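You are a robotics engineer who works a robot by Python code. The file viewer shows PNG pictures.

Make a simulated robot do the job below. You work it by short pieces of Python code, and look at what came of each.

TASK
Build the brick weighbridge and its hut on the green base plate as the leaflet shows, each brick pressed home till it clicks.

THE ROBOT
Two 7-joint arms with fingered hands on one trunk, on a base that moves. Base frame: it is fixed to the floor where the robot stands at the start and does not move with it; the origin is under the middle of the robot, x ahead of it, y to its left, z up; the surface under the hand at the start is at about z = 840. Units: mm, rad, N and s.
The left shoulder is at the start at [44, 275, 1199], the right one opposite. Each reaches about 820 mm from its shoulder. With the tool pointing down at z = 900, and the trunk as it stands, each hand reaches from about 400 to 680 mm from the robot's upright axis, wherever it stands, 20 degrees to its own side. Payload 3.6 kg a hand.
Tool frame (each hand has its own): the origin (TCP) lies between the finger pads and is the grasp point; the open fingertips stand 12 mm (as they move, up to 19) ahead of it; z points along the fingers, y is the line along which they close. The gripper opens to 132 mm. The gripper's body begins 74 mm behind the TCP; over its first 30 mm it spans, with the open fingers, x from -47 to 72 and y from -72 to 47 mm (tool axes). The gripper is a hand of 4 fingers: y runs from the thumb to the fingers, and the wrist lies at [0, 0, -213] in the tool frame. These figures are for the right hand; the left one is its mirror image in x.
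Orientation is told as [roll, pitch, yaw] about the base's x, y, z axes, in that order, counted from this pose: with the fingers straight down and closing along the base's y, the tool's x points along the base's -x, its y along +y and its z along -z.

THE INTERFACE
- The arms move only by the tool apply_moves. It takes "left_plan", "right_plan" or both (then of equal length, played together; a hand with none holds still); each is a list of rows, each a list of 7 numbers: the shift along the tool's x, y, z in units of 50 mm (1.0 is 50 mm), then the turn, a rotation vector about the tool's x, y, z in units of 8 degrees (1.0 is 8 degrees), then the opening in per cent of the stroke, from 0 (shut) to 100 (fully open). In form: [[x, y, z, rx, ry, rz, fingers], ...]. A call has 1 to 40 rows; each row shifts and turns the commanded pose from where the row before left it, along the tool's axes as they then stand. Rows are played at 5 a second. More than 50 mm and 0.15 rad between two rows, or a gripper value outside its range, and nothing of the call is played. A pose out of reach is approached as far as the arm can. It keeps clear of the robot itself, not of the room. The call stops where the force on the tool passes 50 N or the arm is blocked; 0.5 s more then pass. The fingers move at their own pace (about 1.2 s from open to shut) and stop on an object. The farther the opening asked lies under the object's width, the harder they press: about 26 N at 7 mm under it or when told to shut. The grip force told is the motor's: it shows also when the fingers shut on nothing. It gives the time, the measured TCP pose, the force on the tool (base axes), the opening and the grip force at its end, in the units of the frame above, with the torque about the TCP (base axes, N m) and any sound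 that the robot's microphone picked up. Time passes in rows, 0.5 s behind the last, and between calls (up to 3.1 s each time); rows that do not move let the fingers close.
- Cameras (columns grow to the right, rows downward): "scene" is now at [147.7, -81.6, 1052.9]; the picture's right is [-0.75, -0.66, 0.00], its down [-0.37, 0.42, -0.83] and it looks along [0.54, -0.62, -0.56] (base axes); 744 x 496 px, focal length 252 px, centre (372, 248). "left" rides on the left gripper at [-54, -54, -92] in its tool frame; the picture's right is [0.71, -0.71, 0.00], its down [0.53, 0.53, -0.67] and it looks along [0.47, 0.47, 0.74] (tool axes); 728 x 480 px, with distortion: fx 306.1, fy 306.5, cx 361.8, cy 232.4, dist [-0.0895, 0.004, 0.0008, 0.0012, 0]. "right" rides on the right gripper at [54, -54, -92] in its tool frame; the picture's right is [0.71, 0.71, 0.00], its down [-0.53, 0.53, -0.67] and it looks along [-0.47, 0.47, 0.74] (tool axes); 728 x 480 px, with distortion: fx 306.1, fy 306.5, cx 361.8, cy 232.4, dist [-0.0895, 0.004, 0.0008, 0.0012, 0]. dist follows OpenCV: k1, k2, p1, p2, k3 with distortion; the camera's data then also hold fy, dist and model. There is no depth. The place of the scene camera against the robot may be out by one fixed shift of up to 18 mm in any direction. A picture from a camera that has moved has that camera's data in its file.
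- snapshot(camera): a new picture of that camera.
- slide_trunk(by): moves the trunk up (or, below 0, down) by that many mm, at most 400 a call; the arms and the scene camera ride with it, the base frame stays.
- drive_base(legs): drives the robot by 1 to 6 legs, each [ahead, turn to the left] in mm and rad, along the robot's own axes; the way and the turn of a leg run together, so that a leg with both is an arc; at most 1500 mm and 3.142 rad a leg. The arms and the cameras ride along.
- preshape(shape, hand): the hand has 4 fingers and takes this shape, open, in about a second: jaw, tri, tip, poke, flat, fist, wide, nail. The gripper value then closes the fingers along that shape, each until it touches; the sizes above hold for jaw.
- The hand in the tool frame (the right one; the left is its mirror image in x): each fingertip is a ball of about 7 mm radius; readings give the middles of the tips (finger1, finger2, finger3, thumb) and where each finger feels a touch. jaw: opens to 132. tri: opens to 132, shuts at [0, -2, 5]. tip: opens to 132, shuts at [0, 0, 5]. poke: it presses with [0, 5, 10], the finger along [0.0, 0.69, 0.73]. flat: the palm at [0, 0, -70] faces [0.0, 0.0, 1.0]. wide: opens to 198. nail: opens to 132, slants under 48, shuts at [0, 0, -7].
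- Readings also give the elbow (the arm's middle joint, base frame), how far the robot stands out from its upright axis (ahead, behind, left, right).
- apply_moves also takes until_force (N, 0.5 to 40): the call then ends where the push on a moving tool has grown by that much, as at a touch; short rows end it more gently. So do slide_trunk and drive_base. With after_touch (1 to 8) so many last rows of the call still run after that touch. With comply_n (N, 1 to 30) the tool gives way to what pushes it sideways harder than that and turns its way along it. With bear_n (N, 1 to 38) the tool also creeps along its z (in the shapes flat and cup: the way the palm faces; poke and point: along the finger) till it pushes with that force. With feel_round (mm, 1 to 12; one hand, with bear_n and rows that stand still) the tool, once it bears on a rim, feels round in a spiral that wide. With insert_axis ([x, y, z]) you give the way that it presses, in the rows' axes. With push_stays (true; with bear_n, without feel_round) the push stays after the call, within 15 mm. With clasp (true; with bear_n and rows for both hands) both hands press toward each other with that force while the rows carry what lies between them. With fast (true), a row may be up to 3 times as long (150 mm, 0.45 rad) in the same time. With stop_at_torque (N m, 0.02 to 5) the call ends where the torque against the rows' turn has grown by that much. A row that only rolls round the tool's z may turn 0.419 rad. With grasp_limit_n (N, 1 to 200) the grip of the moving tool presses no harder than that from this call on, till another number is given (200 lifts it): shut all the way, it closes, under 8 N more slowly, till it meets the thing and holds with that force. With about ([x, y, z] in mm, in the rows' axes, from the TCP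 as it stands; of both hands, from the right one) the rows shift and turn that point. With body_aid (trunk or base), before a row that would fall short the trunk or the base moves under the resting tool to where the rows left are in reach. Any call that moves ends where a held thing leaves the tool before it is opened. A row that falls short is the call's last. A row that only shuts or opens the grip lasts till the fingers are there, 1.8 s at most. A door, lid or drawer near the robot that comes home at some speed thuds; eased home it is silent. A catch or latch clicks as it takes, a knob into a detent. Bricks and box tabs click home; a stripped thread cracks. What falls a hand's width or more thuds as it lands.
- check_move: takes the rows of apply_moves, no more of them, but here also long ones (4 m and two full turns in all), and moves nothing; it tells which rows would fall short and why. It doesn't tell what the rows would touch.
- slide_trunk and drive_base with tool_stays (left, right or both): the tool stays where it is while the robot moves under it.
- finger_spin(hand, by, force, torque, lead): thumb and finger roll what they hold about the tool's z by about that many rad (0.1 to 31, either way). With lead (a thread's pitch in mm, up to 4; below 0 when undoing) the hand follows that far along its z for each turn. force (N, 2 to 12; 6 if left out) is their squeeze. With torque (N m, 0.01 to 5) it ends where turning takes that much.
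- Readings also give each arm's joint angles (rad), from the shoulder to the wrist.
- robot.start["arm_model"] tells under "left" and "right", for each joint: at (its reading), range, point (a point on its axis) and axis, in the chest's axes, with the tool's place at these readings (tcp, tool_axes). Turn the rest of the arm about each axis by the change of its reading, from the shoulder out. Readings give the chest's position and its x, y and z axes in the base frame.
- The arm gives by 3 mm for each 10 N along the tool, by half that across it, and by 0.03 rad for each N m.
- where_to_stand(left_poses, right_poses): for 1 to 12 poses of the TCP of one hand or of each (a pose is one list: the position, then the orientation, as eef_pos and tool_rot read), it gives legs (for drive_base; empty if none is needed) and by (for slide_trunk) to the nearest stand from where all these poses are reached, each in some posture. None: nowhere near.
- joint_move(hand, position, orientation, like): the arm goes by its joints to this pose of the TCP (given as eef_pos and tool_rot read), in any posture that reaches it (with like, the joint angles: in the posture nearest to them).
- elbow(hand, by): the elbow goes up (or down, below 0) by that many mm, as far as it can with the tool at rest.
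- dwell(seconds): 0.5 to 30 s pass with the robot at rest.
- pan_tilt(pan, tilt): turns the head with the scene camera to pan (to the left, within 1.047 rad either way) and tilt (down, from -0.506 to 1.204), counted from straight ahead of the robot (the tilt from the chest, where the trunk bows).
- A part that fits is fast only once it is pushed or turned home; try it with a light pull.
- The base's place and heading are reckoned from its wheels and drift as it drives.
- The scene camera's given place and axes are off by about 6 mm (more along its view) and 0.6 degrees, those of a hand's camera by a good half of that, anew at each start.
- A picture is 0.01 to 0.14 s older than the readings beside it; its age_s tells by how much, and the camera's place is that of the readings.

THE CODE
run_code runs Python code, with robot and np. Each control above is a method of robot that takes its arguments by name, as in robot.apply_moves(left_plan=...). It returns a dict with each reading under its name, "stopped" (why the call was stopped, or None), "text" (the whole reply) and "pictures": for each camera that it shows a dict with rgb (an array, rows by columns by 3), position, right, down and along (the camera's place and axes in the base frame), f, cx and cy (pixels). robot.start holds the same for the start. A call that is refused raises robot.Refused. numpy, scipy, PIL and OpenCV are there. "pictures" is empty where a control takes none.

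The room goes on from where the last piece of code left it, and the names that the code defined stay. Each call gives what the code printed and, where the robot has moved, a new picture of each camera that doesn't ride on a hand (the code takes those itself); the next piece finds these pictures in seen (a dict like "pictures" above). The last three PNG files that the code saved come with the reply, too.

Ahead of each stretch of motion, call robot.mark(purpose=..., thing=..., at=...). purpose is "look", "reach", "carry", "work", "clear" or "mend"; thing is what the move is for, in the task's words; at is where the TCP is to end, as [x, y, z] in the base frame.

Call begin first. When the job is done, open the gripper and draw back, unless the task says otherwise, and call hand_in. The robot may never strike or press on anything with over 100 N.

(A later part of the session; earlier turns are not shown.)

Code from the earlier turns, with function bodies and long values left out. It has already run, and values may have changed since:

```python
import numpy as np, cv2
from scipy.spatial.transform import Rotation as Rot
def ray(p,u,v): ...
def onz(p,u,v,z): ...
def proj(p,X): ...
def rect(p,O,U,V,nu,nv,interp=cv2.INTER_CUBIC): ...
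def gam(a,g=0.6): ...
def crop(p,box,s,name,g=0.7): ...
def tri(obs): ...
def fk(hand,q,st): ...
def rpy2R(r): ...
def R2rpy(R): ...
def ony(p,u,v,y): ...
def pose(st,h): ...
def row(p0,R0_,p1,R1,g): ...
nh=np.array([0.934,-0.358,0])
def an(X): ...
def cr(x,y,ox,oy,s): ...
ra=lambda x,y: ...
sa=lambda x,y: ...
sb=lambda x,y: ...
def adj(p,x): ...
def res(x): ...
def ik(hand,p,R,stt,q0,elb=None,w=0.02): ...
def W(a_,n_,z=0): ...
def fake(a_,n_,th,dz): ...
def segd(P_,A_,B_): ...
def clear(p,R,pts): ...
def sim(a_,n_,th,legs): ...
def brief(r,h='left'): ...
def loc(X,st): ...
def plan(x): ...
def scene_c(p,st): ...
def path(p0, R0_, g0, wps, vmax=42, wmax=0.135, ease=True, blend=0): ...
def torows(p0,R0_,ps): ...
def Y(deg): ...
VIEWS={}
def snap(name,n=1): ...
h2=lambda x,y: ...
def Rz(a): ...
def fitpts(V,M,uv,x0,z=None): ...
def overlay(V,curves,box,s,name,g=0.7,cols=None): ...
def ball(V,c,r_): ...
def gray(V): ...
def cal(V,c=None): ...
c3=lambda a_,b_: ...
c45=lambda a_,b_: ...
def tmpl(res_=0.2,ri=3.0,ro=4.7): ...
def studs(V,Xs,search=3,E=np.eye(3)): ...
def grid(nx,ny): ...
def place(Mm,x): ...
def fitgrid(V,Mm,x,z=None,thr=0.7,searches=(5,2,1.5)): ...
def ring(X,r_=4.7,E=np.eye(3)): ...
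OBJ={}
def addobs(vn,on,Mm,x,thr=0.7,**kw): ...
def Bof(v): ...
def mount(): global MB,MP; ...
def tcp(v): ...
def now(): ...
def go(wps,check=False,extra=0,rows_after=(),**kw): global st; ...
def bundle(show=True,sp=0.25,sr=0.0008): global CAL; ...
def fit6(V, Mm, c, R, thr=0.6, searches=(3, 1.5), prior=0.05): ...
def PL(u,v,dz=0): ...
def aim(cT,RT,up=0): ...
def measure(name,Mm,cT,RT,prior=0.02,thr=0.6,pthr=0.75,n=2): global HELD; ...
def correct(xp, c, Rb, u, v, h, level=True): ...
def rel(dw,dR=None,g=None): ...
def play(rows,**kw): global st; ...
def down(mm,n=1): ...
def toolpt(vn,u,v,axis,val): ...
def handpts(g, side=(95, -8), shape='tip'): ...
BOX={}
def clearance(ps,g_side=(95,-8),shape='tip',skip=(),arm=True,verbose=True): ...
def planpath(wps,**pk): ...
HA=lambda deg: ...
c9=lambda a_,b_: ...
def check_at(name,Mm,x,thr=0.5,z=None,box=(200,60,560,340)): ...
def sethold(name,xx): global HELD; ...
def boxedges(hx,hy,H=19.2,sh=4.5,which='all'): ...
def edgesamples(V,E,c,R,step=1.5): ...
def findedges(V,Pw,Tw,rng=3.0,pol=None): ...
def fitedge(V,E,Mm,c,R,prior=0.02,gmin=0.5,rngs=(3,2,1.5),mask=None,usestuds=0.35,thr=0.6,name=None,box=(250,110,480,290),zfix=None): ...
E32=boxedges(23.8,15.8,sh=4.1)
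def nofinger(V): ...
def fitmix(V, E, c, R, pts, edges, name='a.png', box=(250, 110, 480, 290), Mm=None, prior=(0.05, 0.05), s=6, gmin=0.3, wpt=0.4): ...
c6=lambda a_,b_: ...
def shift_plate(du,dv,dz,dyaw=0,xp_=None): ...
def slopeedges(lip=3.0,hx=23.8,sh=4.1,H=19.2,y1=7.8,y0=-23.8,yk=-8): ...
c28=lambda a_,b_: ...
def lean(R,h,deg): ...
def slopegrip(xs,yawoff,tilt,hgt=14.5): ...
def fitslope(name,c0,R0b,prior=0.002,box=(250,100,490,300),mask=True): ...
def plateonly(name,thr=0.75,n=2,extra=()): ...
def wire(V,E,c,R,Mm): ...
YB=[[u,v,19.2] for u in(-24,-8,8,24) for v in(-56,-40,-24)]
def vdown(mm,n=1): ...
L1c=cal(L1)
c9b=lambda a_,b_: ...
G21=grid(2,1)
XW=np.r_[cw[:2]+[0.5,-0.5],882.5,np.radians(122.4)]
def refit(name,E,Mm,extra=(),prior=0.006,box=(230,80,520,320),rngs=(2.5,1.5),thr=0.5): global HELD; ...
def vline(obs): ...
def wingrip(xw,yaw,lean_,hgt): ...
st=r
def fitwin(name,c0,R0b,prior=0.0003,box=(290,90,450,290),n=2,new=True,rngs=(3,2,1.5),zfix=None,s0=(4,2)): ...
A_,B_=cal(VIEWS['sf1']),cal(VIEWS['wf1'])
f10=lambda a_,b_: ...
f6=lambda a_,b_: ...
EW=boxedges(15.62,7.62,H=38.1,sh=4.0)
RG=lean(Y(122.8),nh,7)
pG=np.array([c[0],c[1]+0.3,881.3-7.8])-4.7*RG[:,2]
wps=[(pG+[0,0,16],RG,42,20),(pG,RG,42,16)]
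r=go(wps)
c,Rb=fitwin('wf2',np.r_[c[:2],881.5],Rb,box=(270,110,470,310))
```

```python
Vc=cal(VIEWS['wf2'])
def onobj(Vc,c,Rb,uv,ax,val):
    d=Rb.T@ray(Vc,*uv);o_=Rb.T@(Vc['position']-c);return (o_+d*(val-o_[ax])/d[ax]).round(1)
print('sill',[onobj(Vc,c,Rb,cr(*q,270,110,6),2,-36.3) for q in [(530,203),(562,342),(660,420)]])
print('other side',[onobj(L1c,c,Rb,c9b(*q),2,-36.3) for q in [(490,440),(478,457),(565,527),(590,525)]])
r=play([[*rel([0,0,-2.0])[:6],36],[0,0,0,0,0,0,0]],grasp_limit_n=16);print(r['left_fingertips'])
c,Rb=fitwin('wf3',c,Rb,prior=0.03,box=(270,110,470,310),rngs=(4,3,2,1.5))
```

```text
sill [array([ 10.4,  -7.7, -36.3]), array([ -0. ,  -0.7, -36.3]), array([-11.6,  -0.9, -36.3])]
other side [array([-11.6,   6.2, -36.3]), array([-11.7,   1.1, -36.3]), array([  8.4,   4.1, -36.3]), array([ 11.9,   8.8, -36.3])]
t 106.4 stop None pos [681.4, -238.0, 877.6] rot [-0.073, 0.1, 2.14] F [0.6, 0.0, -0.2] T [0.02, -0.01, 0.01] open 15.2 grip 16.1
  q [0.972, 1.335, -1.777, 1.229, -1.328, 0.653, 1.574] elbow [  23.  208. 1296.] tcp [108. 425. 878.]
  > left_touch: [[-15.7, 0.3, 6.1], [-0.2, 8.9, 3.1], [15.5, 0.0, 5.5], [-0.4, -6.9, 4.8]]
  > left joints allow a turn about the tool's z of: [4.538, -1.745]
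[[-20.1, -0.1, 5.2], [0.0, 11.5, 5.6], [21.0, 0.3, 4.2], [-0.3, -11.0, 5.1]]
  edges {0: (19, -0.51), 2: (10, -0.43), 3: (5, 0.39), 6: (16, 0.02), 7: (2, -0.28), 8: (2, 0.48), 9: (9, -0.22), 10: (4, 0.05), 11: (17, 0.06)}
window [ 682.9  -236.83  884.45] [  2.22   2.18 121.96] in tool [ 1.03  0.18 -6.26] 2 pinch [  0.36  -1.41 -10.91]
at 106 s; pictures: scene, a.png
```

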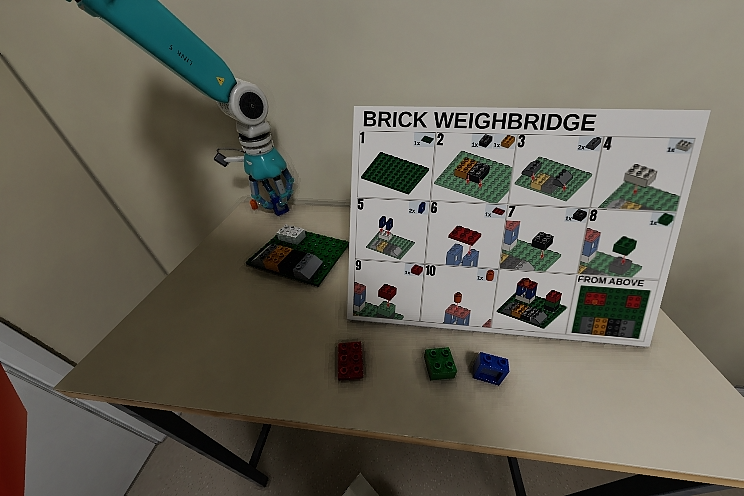

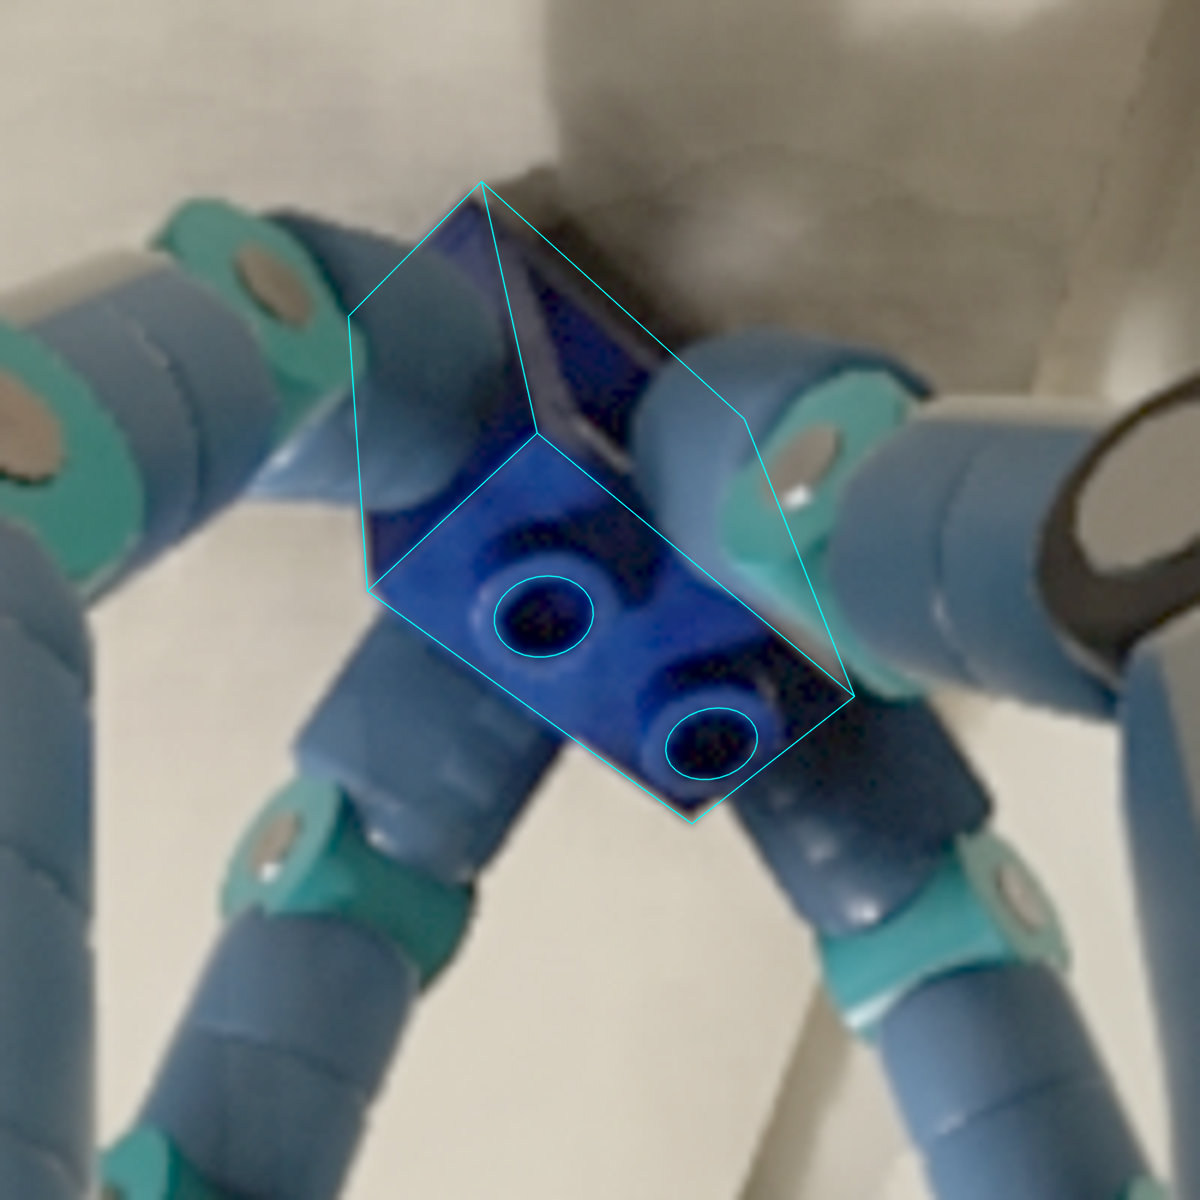

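```python
p,R=tcp(VIEWS['wf3'])
c,Rb=fitwin('wf3',c,Rz(np.radians(122.5)),prior=0.004,box=(270,110,470,310),new=False,rngs=(2,1.5))
HELD=[R.T@(c-p),R.T@Rb]
RT=Rz(OBJ['plate'][3]+1.5*np.pi)
pT,RtT=aim(PL(-24,32,57.3),RT,9);print(an(pT),np.degrees(R2rpy(RtT)))
wps=[(p+[0,0,25]-nh*6,R,0),(W(135,390,922),Rz(0.1)@R,0),(pT+[0,0,10],RtT,0),(pT,RtT,0,12)]
b=clearance(planpath(wps),shape='jaw',skip=('winF',))
robot.mark(purpose='carry',thing='blue window, right side of the hut',at=aim(PL(-24,32,57.3),RT)[0].round().tolist())
r=go(wps);print(r['left_fingertips'])
WH=[[u,v,19.2] for u in(-56,-40,-24) for v in(24,40)];SL=[[u,v,19.2] for u in(-40,40) for v in(-56,-40,-24)]
Vc,xp,c,Rb,cv=plateonly('wf4',extra=[YB[:6],WH,SL],thr=0.7)
overlay(Vc,cv+wire(Vc,EW,c,Rb,G21),(120,0,620,380),3,'b.png',0.6)
overlay(Vc,wire(Vc,EW,c,Rb,G21),(300,110,450,260),9,'a.png',0.6)
```

```text
edges {0: (19, -0.46), 2: (10, -0.41), 3: (5, 0.55), 6: (16, -0.04), 7: (1, -1.21), 8: (2, -0.69), 9: (9, -0.16), 10: (2, 0.1), 11: (15, 0.04)}
window [ 682.84 -236.59  884.84] [  1.36   2.18 122.24] in tool [ 0.84  0.06 -6.66] 2 pinch [  0.13  -1.17 -11.33]
[194. 317. 910.] [ -5.62414168   3.58516928 143.93275675]
{'wall': (16.6, 0), 'white': (27.7, 5), '-ik': (-0.0, 5)} q [ 1.19  1.38 -1.91  1.79 -1.82  0.81  2.7 ] elbow [  31.  216. 1333.]
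t 108.1 stop None pos [549.8, -281.9, 908.4] rot [-0.098, 0.057, 2.513] F [-0.6, -0.3, 0.3] T [-0.01, -0.01, 0.01] open 15.5 grip 16.2
  q [1.148, 1.381, -1.848, 1.787, -1.815, 0.845, 2.684] elbow [  27.  213. 1327.] tcp [197. 318. 908.]
  > left_touch: [[-16.1, 0.0, 4.9], [0.4, 8.7, -1.1], [15.8, 0.1, 4.7], [0.3, -6.8, 4.1]]
  > left joints allow a turn about the tool's z of: [5.76, -0.349]
  tcp [ 549.15 -279.77  910.39] err [-0.42 -0.39  0.05] [0.0017 0.0048 0.0045] rows 6
[[-19.5, -0.5, 5.2], [0.0, 9.1, 2.9], [19.1, -0.5, 4.1], [-0.2, -9.4, 4.4]]
plate [ 509.37 -278.73  851.79] -125.05 35 0.26 held in plate axes [-21.29  33.61  65.27] [  0.08  -0.28 -90.99]
at 108 s; pictures: scene, b.png, a.png
```

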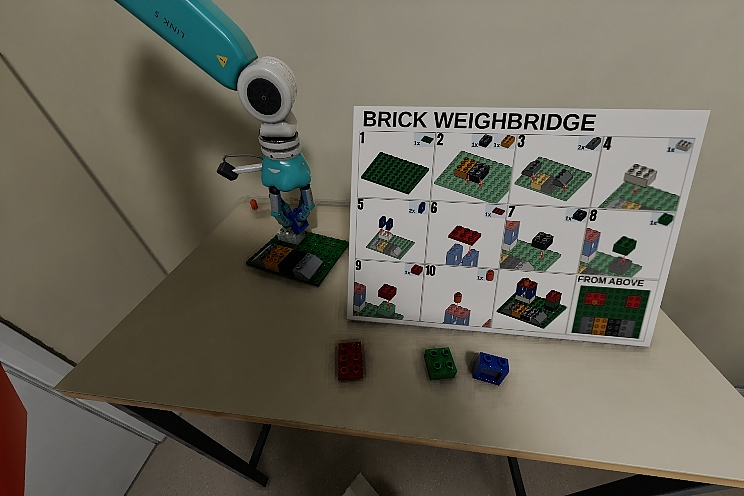

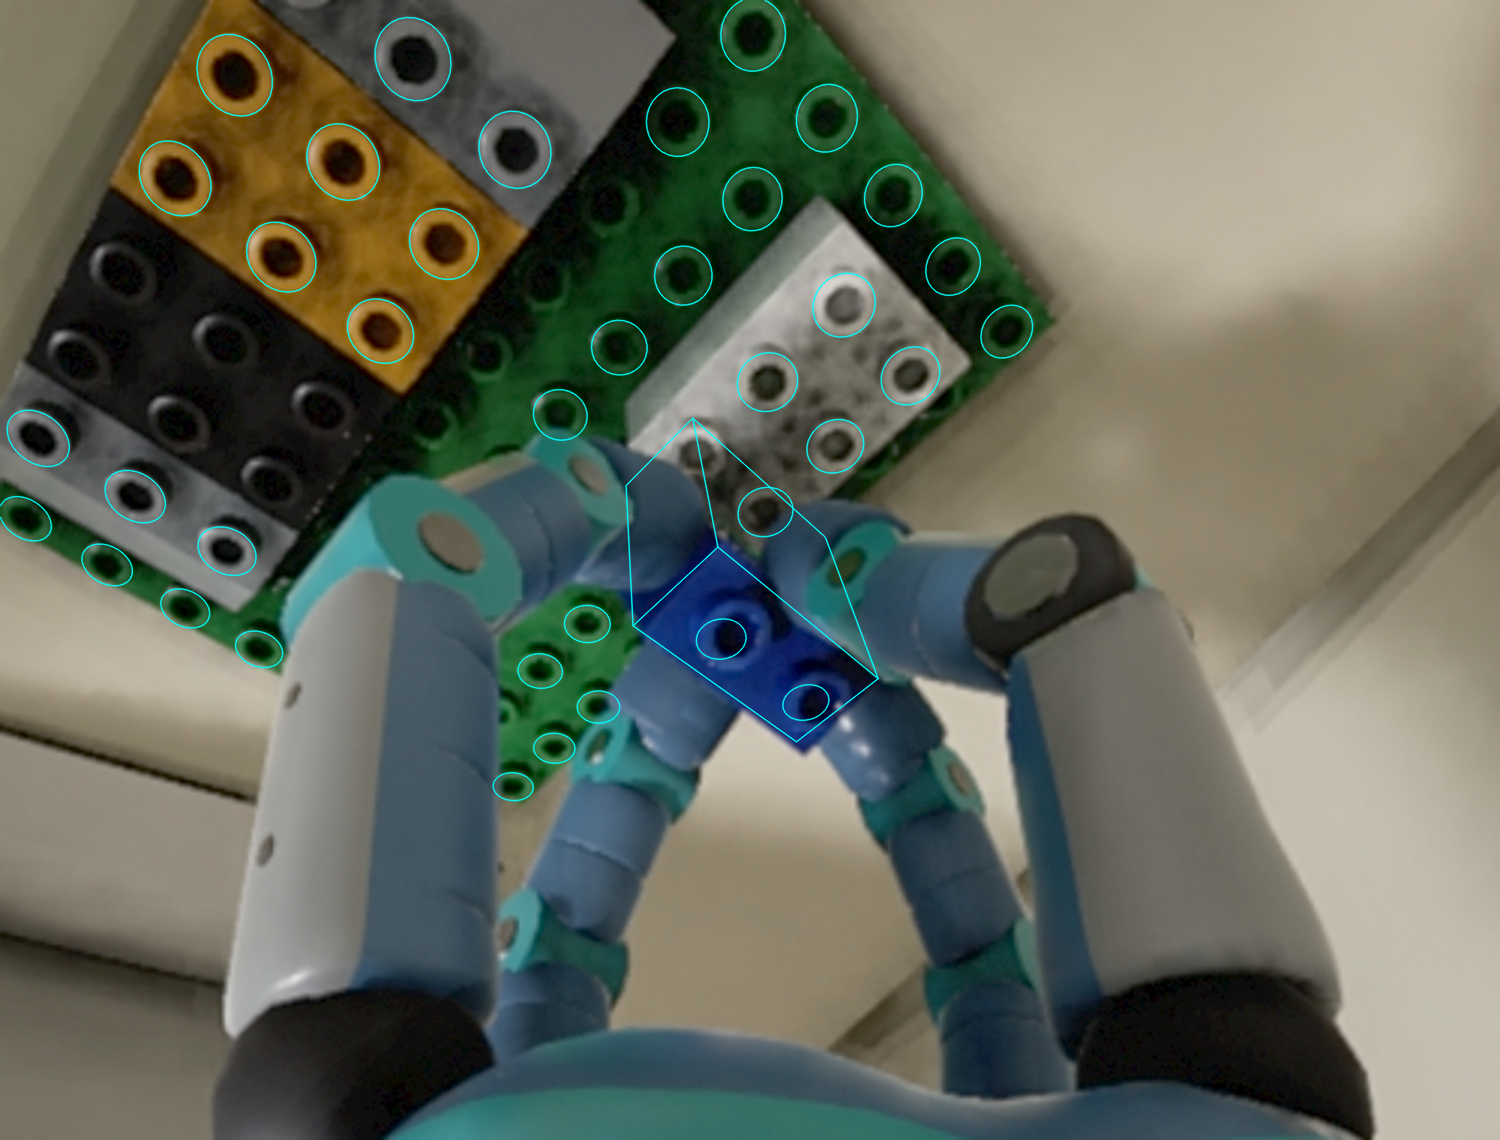

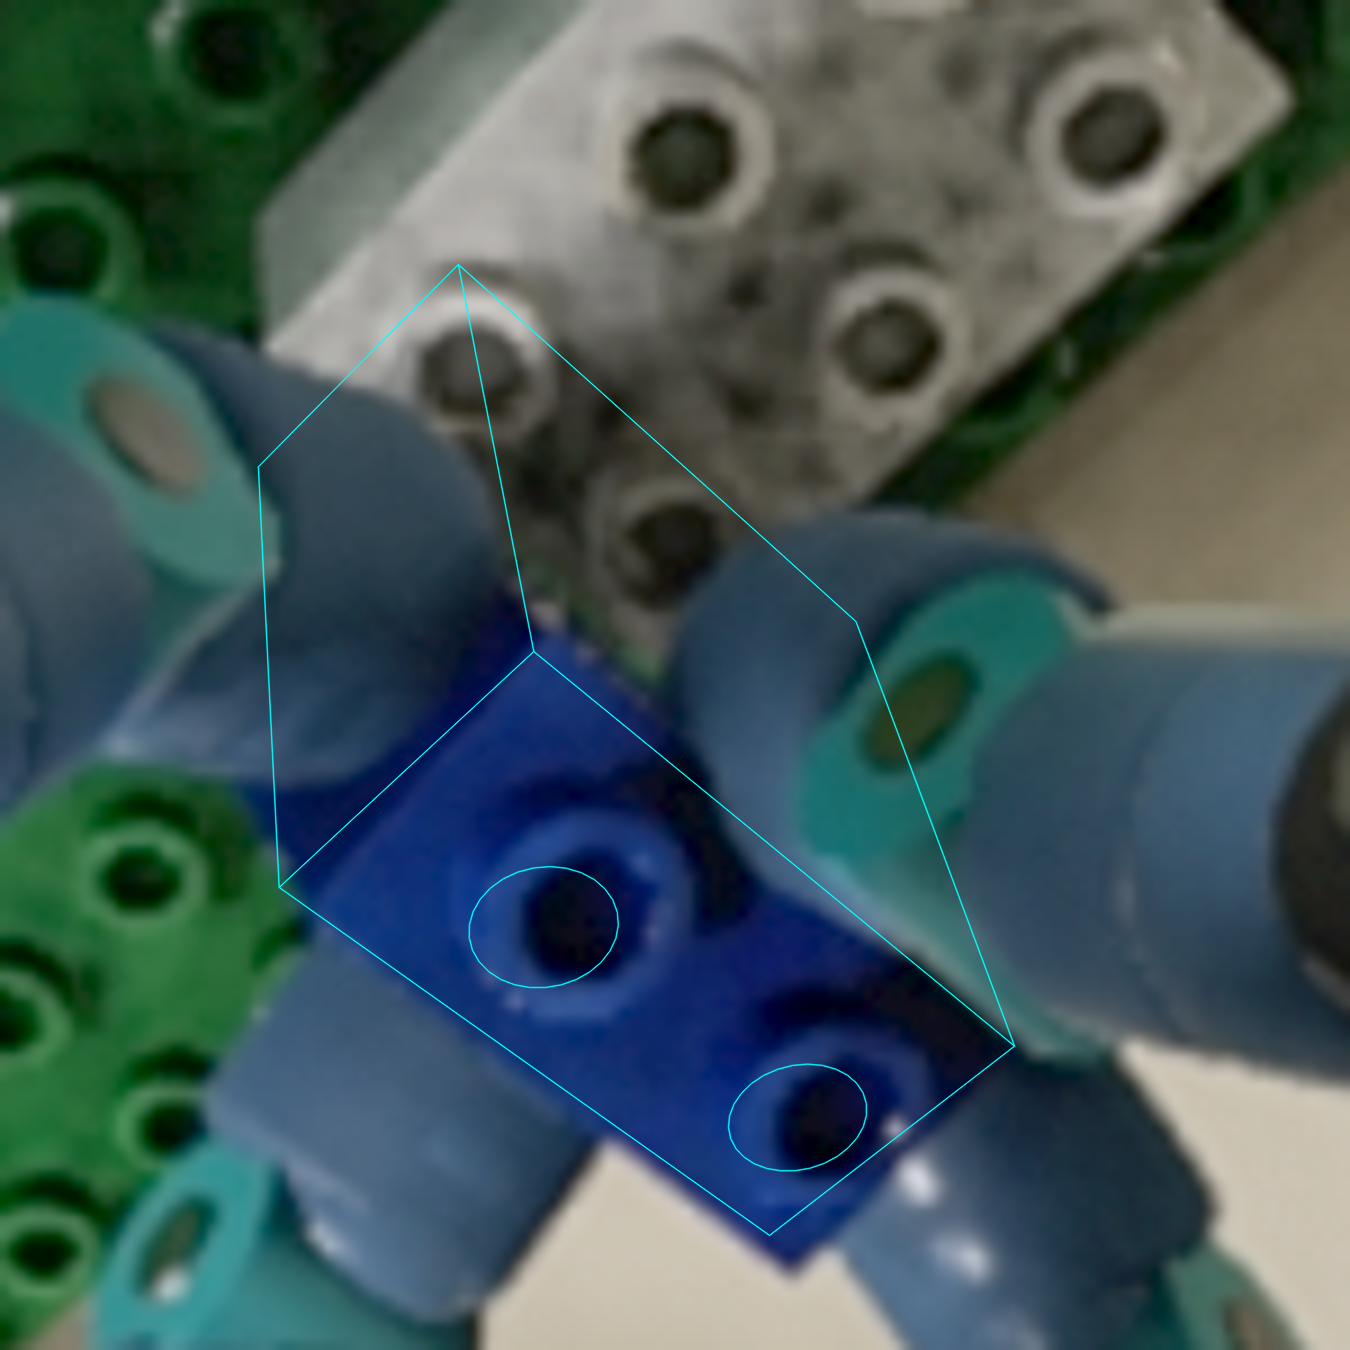

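```python
OBJ['plate']=xp.copy();OBJ['plate'][:2]=[510.0,-280.0];OBJ['plate'][2]=850.7
f9=lambda a_,b_:cr(a_,b_,300,110,9)
p,R=tcp(VIEWS['wf4']);print(np.round(HELD[1],2))
Mo=lambda tx,ty,z:tuple(HELD[1].T@np.array([tx,ty,0]).astype(float)*0+np.array([np.sign(HELD[1][0,0])*tx,np.sign(HELD[1][1,1])*ty,z]))
pts=[(Mo(-8,0,0),f9(572,915)),(Mo(8,0,0),f9(822,1122)),(Mo(15.6,7.6,-4),f9(790,1280)),(Mo(-15.6,7.6,-4),f9(305,915)),(Mo(-15.6,-7.6,-4),f9(543,625))]
best=None
for a_ in(-30,30):
    c2,R2_=fitmix(Vc,EW,c,Rb@Rot.from_euler('x',a_,degrees=True).as_matrix(),pts,[],Mm=G21,prior=(1,0.1),box=(280,110,450,270),s=8,name='a.png' if a_<0 else 'b.png')
    print((R.T@(c2-p)).round(1),Rot.from_matrix(Rz(xp[3]+1.5*np.pi).T@R2_).as_euler('xyz',degrees=True).round(1),'down in tool',(R.T@-R2_[:,2]).round(2))
crop(seen['scene'],(260,180,330,260),14,'c.png',0.5)
```

```text
[[-1.   -0.    0.06]
 [-0.01  1.   -0.1 ]
 [-0.06 -0.1  -0.99]]
  pts [0.24 0.52 0.17 0.62 1.37]
[ 1.7 -0.8 -6.3] [15.8  2.2 -1.6] down in tool [-0.02  0.36  0.93]
  pts [0.24 0.52 0.18 0.61 1.37]
[ 1.7 -0.8 -6.3] [15.8  2.2 -1.7] down in tool [-0.02  0.37  0.93]
at 108 s; pictures: a.png, b.png, c.png
```

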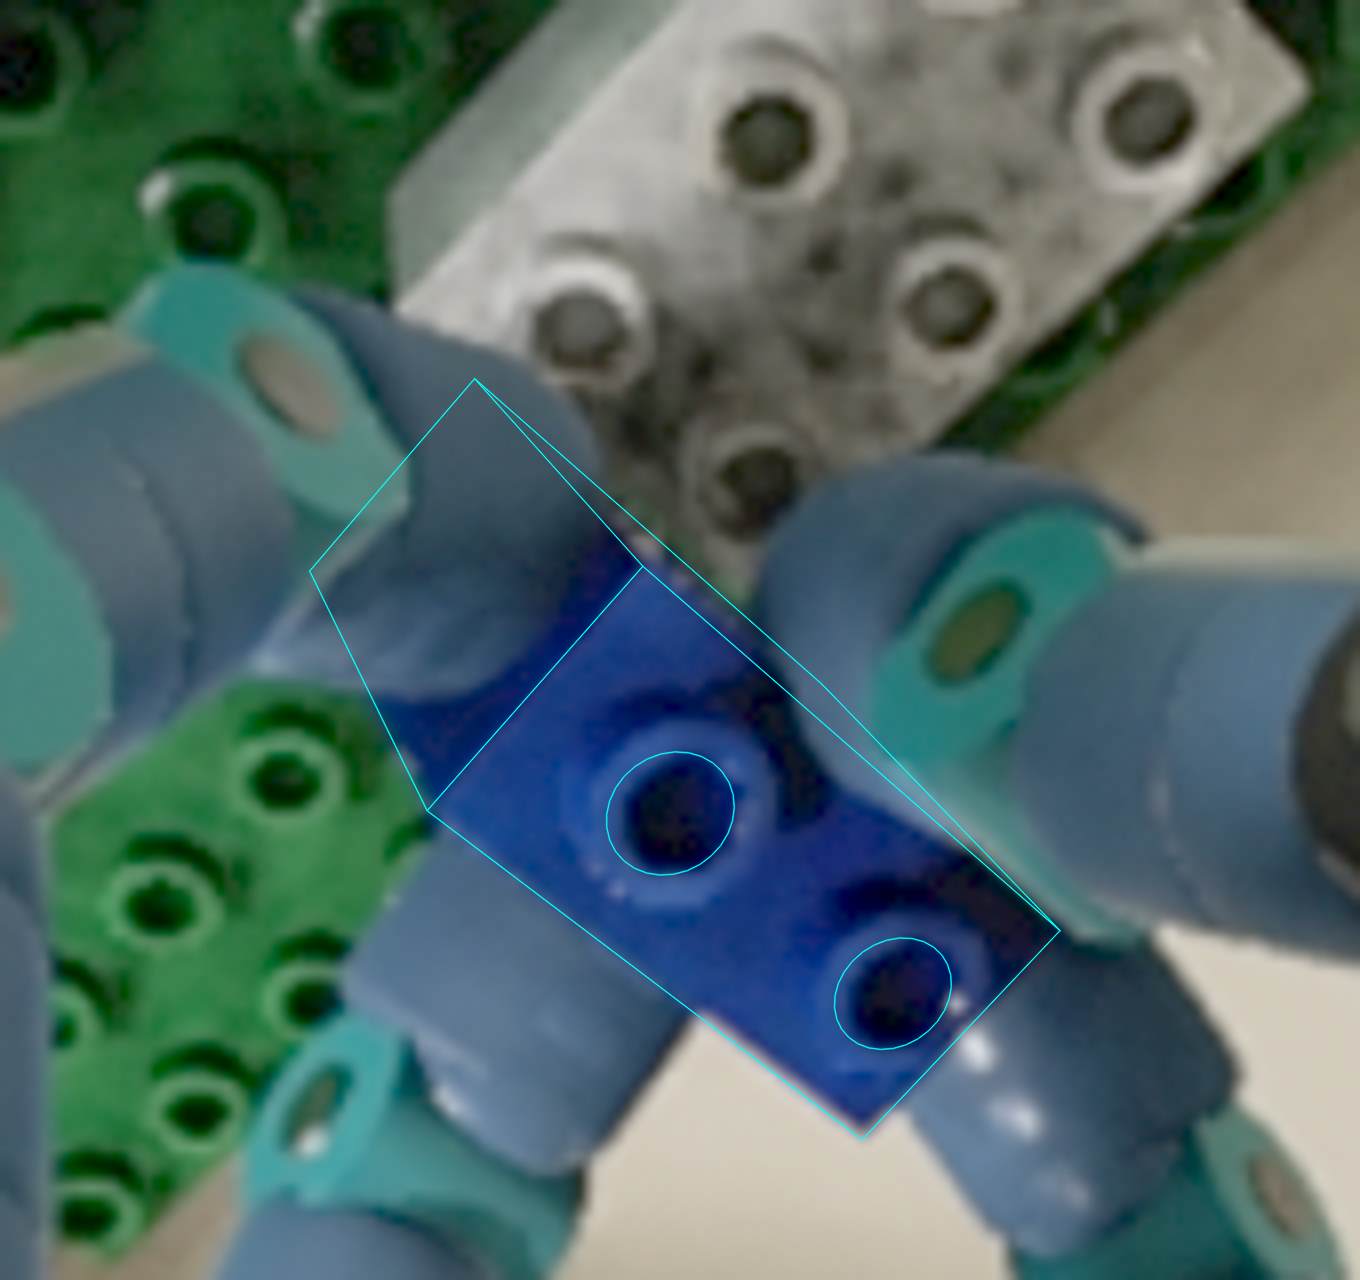

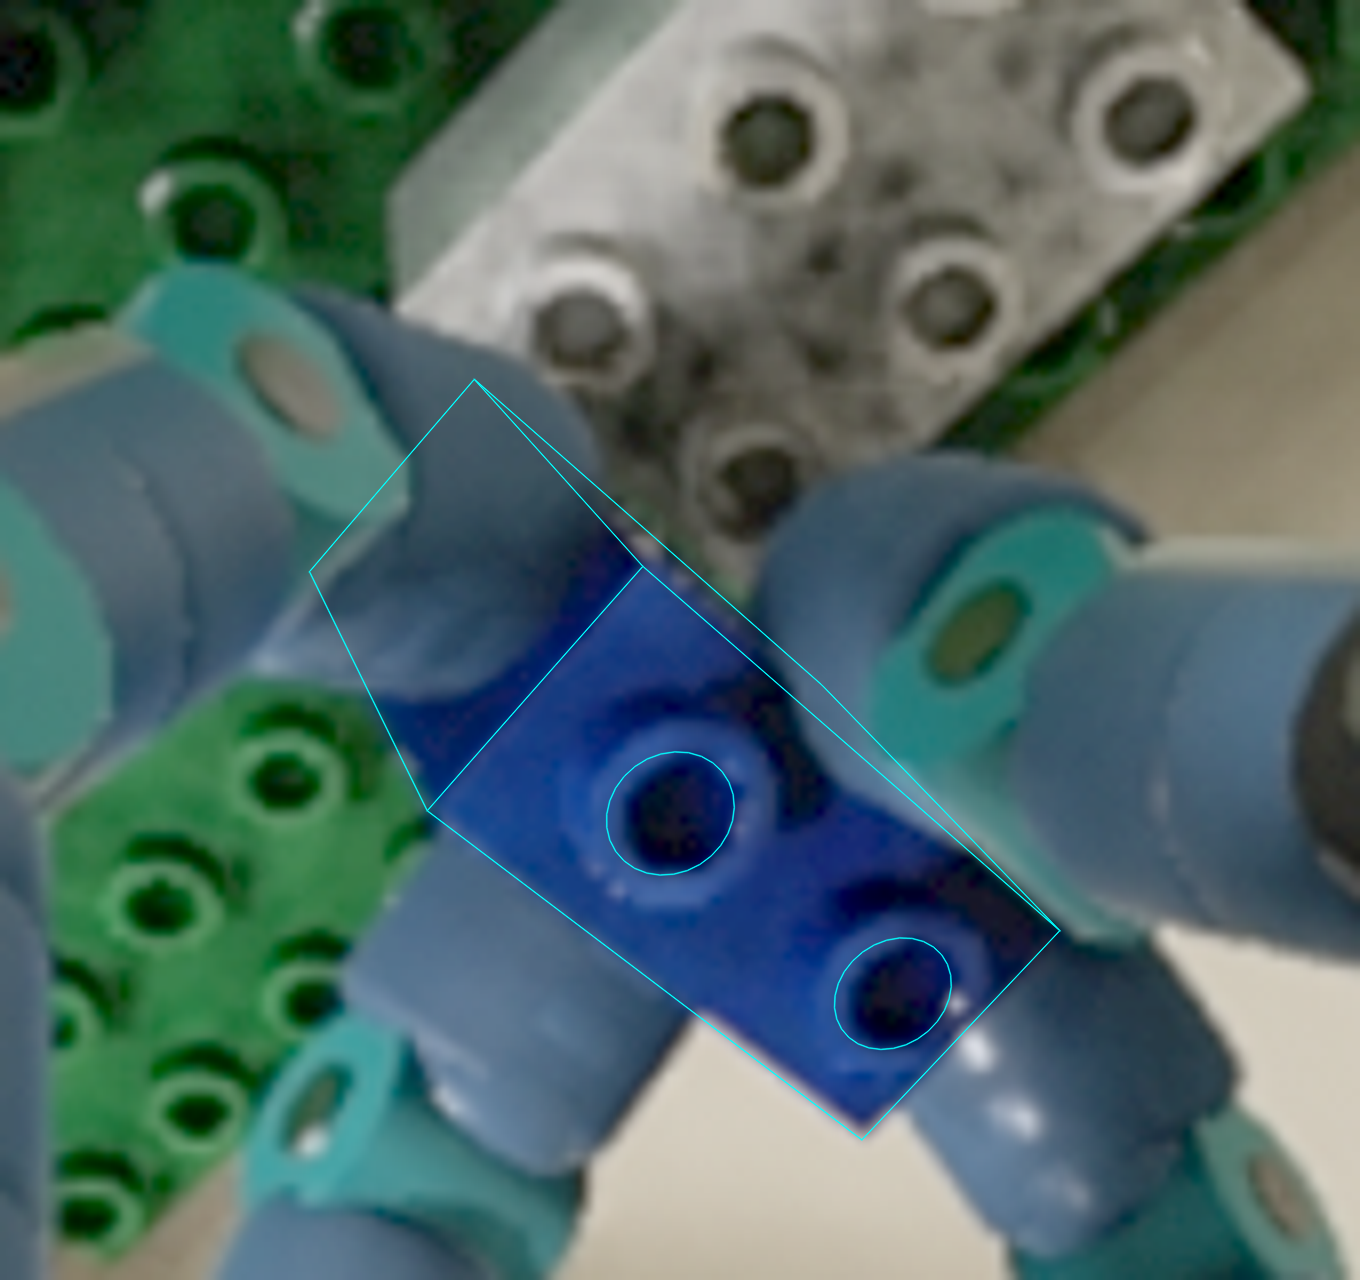

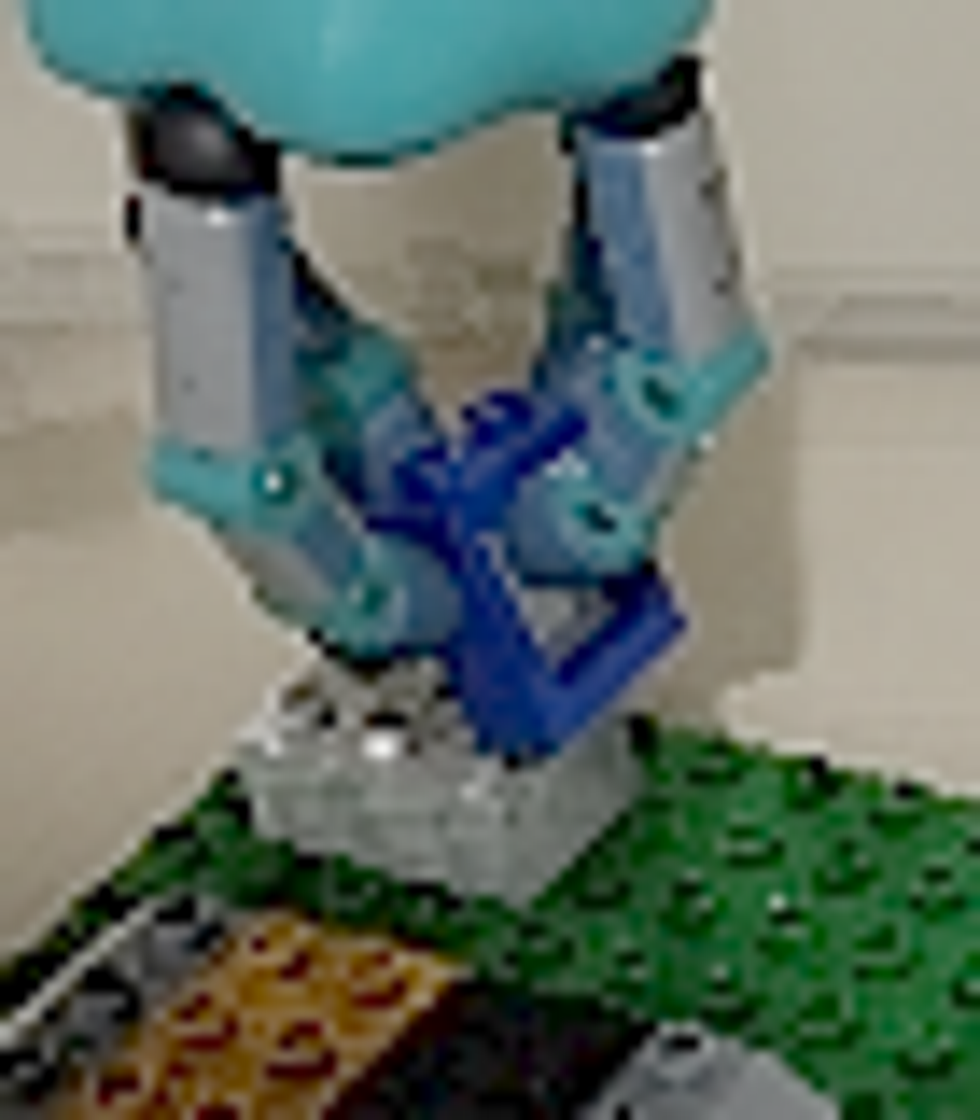

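```python
def scene_avg(n=6):
    ps=[robot.snapshot(camera='scene')['pictures']['scene'] for i in range(n)];q=dict(ps[0]);q['rgb']=np.mean([p_['rgb'] for p_ in ps],0).round().astype(np.uint8);return q
Sx=scene_c(scene_avg(),st)
Rp=Rz(xp[3]);cW=xp[:3]+Rp@[-40,32,19.2]
c2,R2_=fitmix(Vc,EW,c2,R2_,pts+[],[0,3,6,9,2,5,8,11],Mm=G21,prior=(1,0.03),box=(280,110,450,270),s=8,name='b.png',gmin=0.5)
print((R.T@(c2-p)).round(1),Rot.from_matrix(Rz(xp[3]+1.5*np.pi).T@R2_).as_euler('xyz',degrees=True).round(1))
EPL=boxedges(80,64,H=6.4,sh=4.1)
def allwire(V,xp):
    Rp=Rz(xp[3]);out=[]
    for E_,c_,R_ in[(E32,[-40,32,19.2],np.eye(3)),(E32,[-16,-40,19.2],Rz(np.pi/2)),(EPL,[0,0,0],np.eye(3))]:
        out+=wire(V,E_,xp[:3]+Rp@c_,Rp@R_,np.zeros((0,3)))
    return out
overlay(Sx,allwire(Sx,xp)+wire(Sx,EW,c2,R2_,G21),(240,195,355,295),13,'a.png',0.5)
```

```text
pts [0.74 0.94 0.13 0.84 1.  ]
[ 1.7 -1.  -6.2] [16.1  2.3 -1.8]
at 108 s; pictures: b.png, a.png
```

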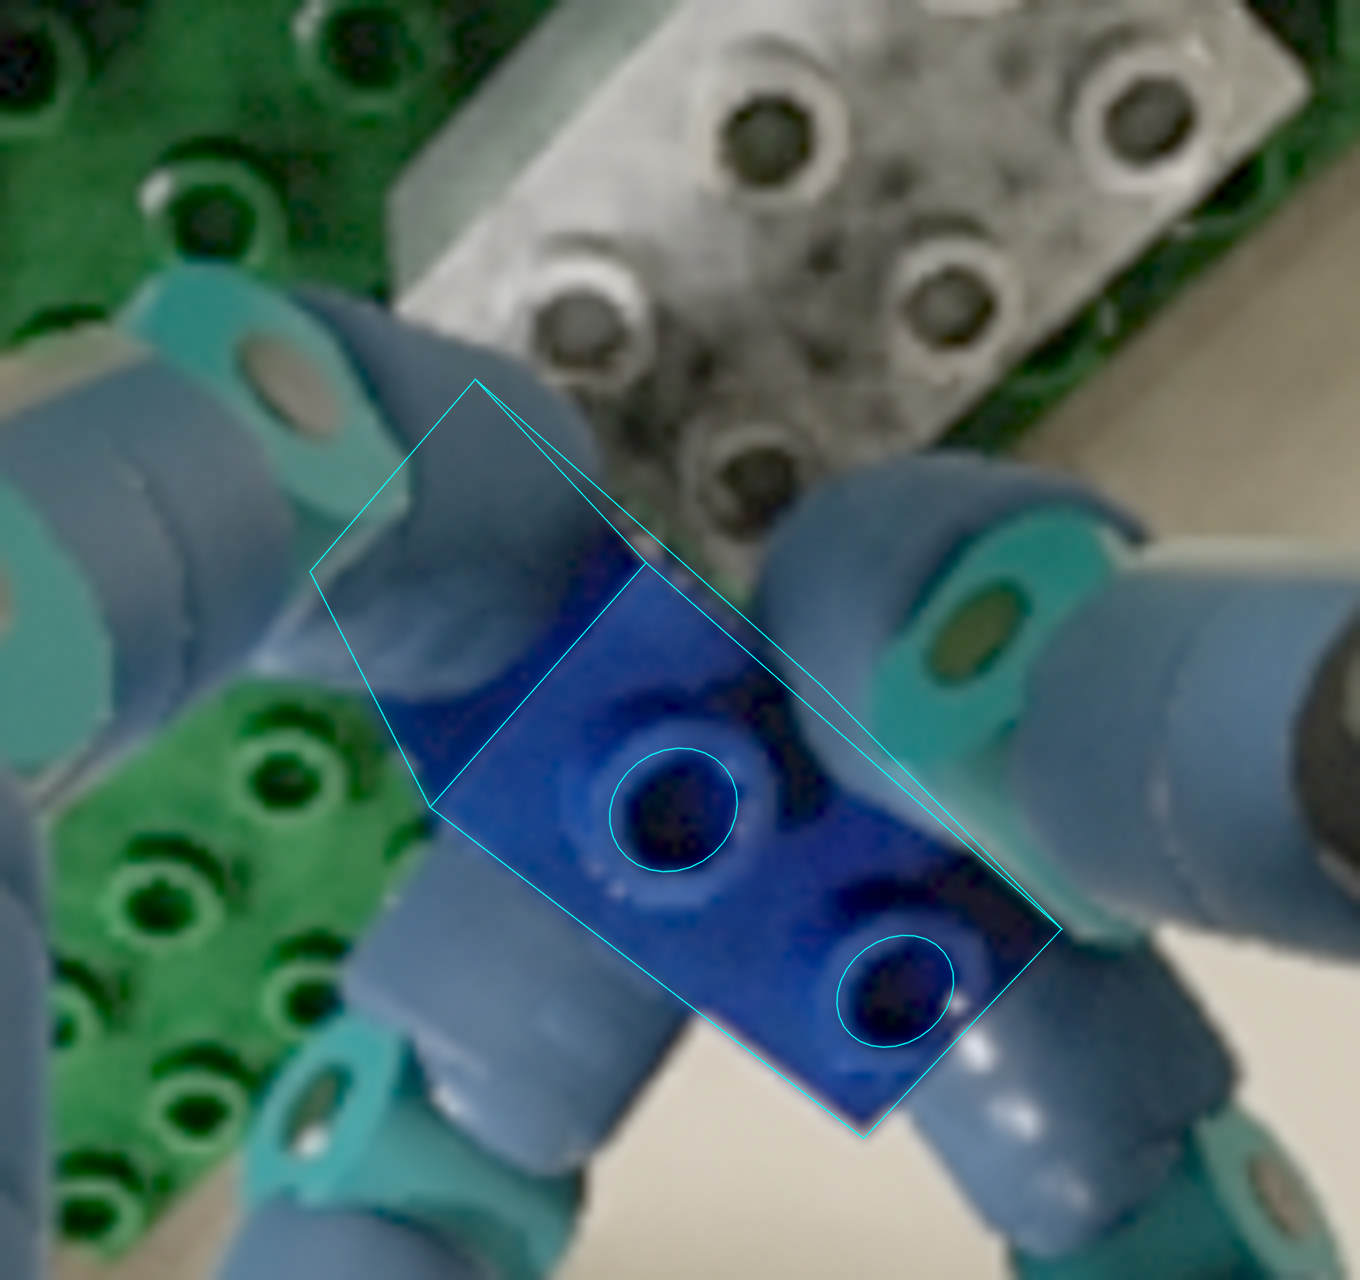

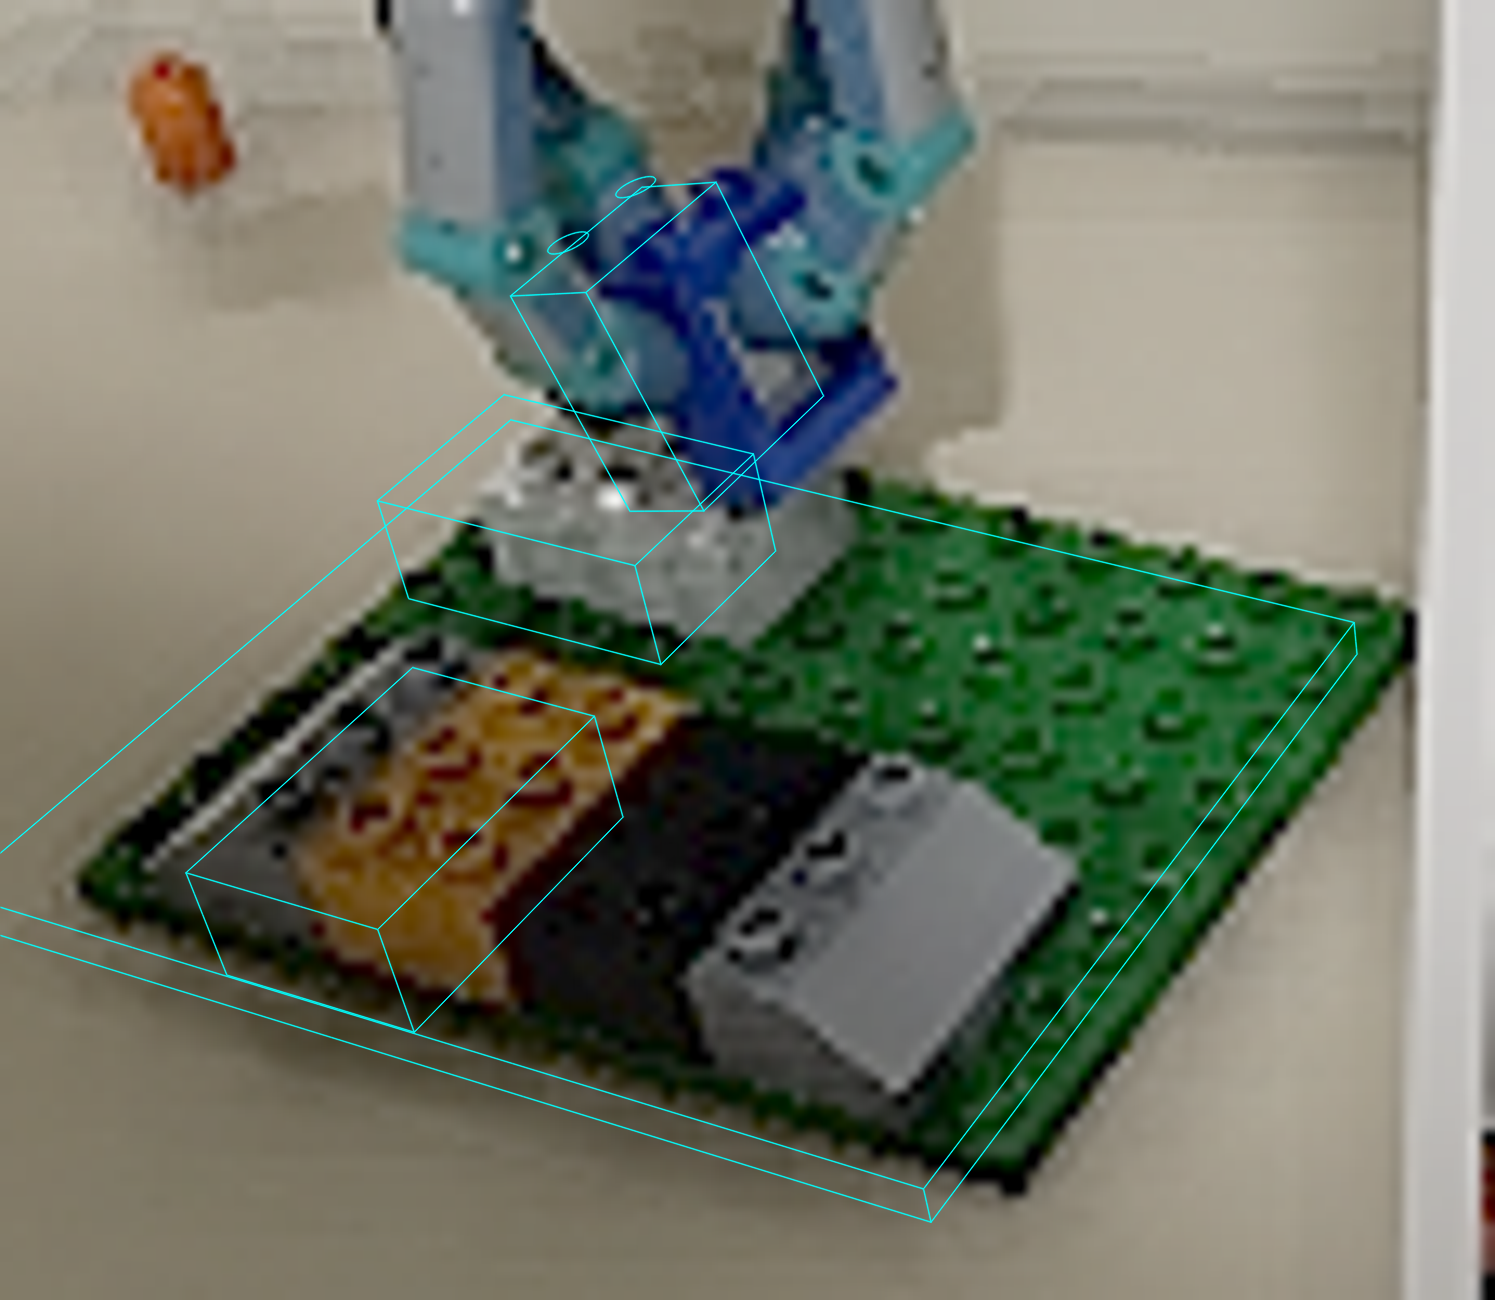

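```python
import inspect
V=snap('w5',3)
from PIL import Image
Image.fromarray(V['rgb'].astype(np.uint8)).resize((1456,960),Image.LANCZOS).save('a.png')
crop(V,(250,80,500,320),5,'b.png')
print(tcp(V)); print(c2,R2_); print(HELD); print(OBJ)
print(BOX)
```

```text
(array([ 549.15249143, -279.7686165 ,  910.39235593]), array([[ 0.80965503, -0.57779357,  0.10302097],
       [-0.58407064, -0.81046667,  0.04478021],
       [ 0.05762135, -0.09642805, -0.99367068]]))
[ 550.47438889 -280.2180271   916.75357371] [[-0.7995482  -0.58506973  0.13570592]
 [ 0.5992701  -0.76210495  0.24509466]
 [-0.03997531  0.27728949  0.95995443]]
[array([ 0.83788826,  0.060276  , -6.66087227]), array([[-0.99803471, -0.00405441,  0.06253218],
       [-0.01017105,  0.99515309, -0.09781044],
       [-0.06183253, -0.09825423, -0.99323856]])]
{'y0': array([ 325.85448563, -272.44160619,  863.30608427,   -2.05280199]), 'y1': array([ 397.91488233, -270.33787992,  863.27070789,   -1.92881962]), 'plate': array([ 510.        , -280.        ,  850.7       ,   -2.18254249]), 'redpl': array([ 266.95852262, -337.3401154 ,  850.40033726,    2.99284605])}
{'red': (array([ 549.0259947 , -538.61414428]), np.float64(-1.0995871814082072), 16, 16, 861), 'black': (array([ 466.69127072, -265.92308642,  850.19872262]), np.float64(-2.2112740103233715), 16, 24, 870), 'winF': (array([ 684.48057019, -236.56080416]), np.float64(2.1362830044410597), 16, 8, 883), 'round': (array([ 722.48768752, -170.58731475]), 0, 8, 8, 864), 'white': (array([ 558.97023218, -267.30729043,  850.7       ]), np.float64(-2.2043508452688383), 24, 16, 870), 'redpl': ([267, -337.3], np.float64(2.993239667170275), 24, 16, 851), 'green': (array([ 228.028, -455.856,    0.   ]), np.float64(-0.36602539906614817), 16, 16, 864), 'winN': (array([ 206.112, -507.444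,    0.   ]), np.float64(-2.111354651060478), 16, 8, 883), 'b22': (array([ 474.888, -672.596,    0.   ]), np.float64(-0.5231050317456378), 16, 16, 864), 'yellow': (array([ 485.81378339, -240.26515375,  850.19872262]), np.float64(-2.2112740103233715), 16, 24, 870), 'plate': (array([ 508.32494289, -276.99726093,  850.19872262]), np.float64(-2.2112740103233715), 80, 64, 851), 'slopeR': (array([ 447.52014155, -292.79814681,  850.8       ]), np.float64(-2.2060961745208325), 16, 24, 870), 'slopeL': (array([ 504.95165581, -216.91883895,  850.6       ]), np.float64(-2.208714168398824), 16, 24, 870)}
at 108 s; pictures: a.png, b.png
```

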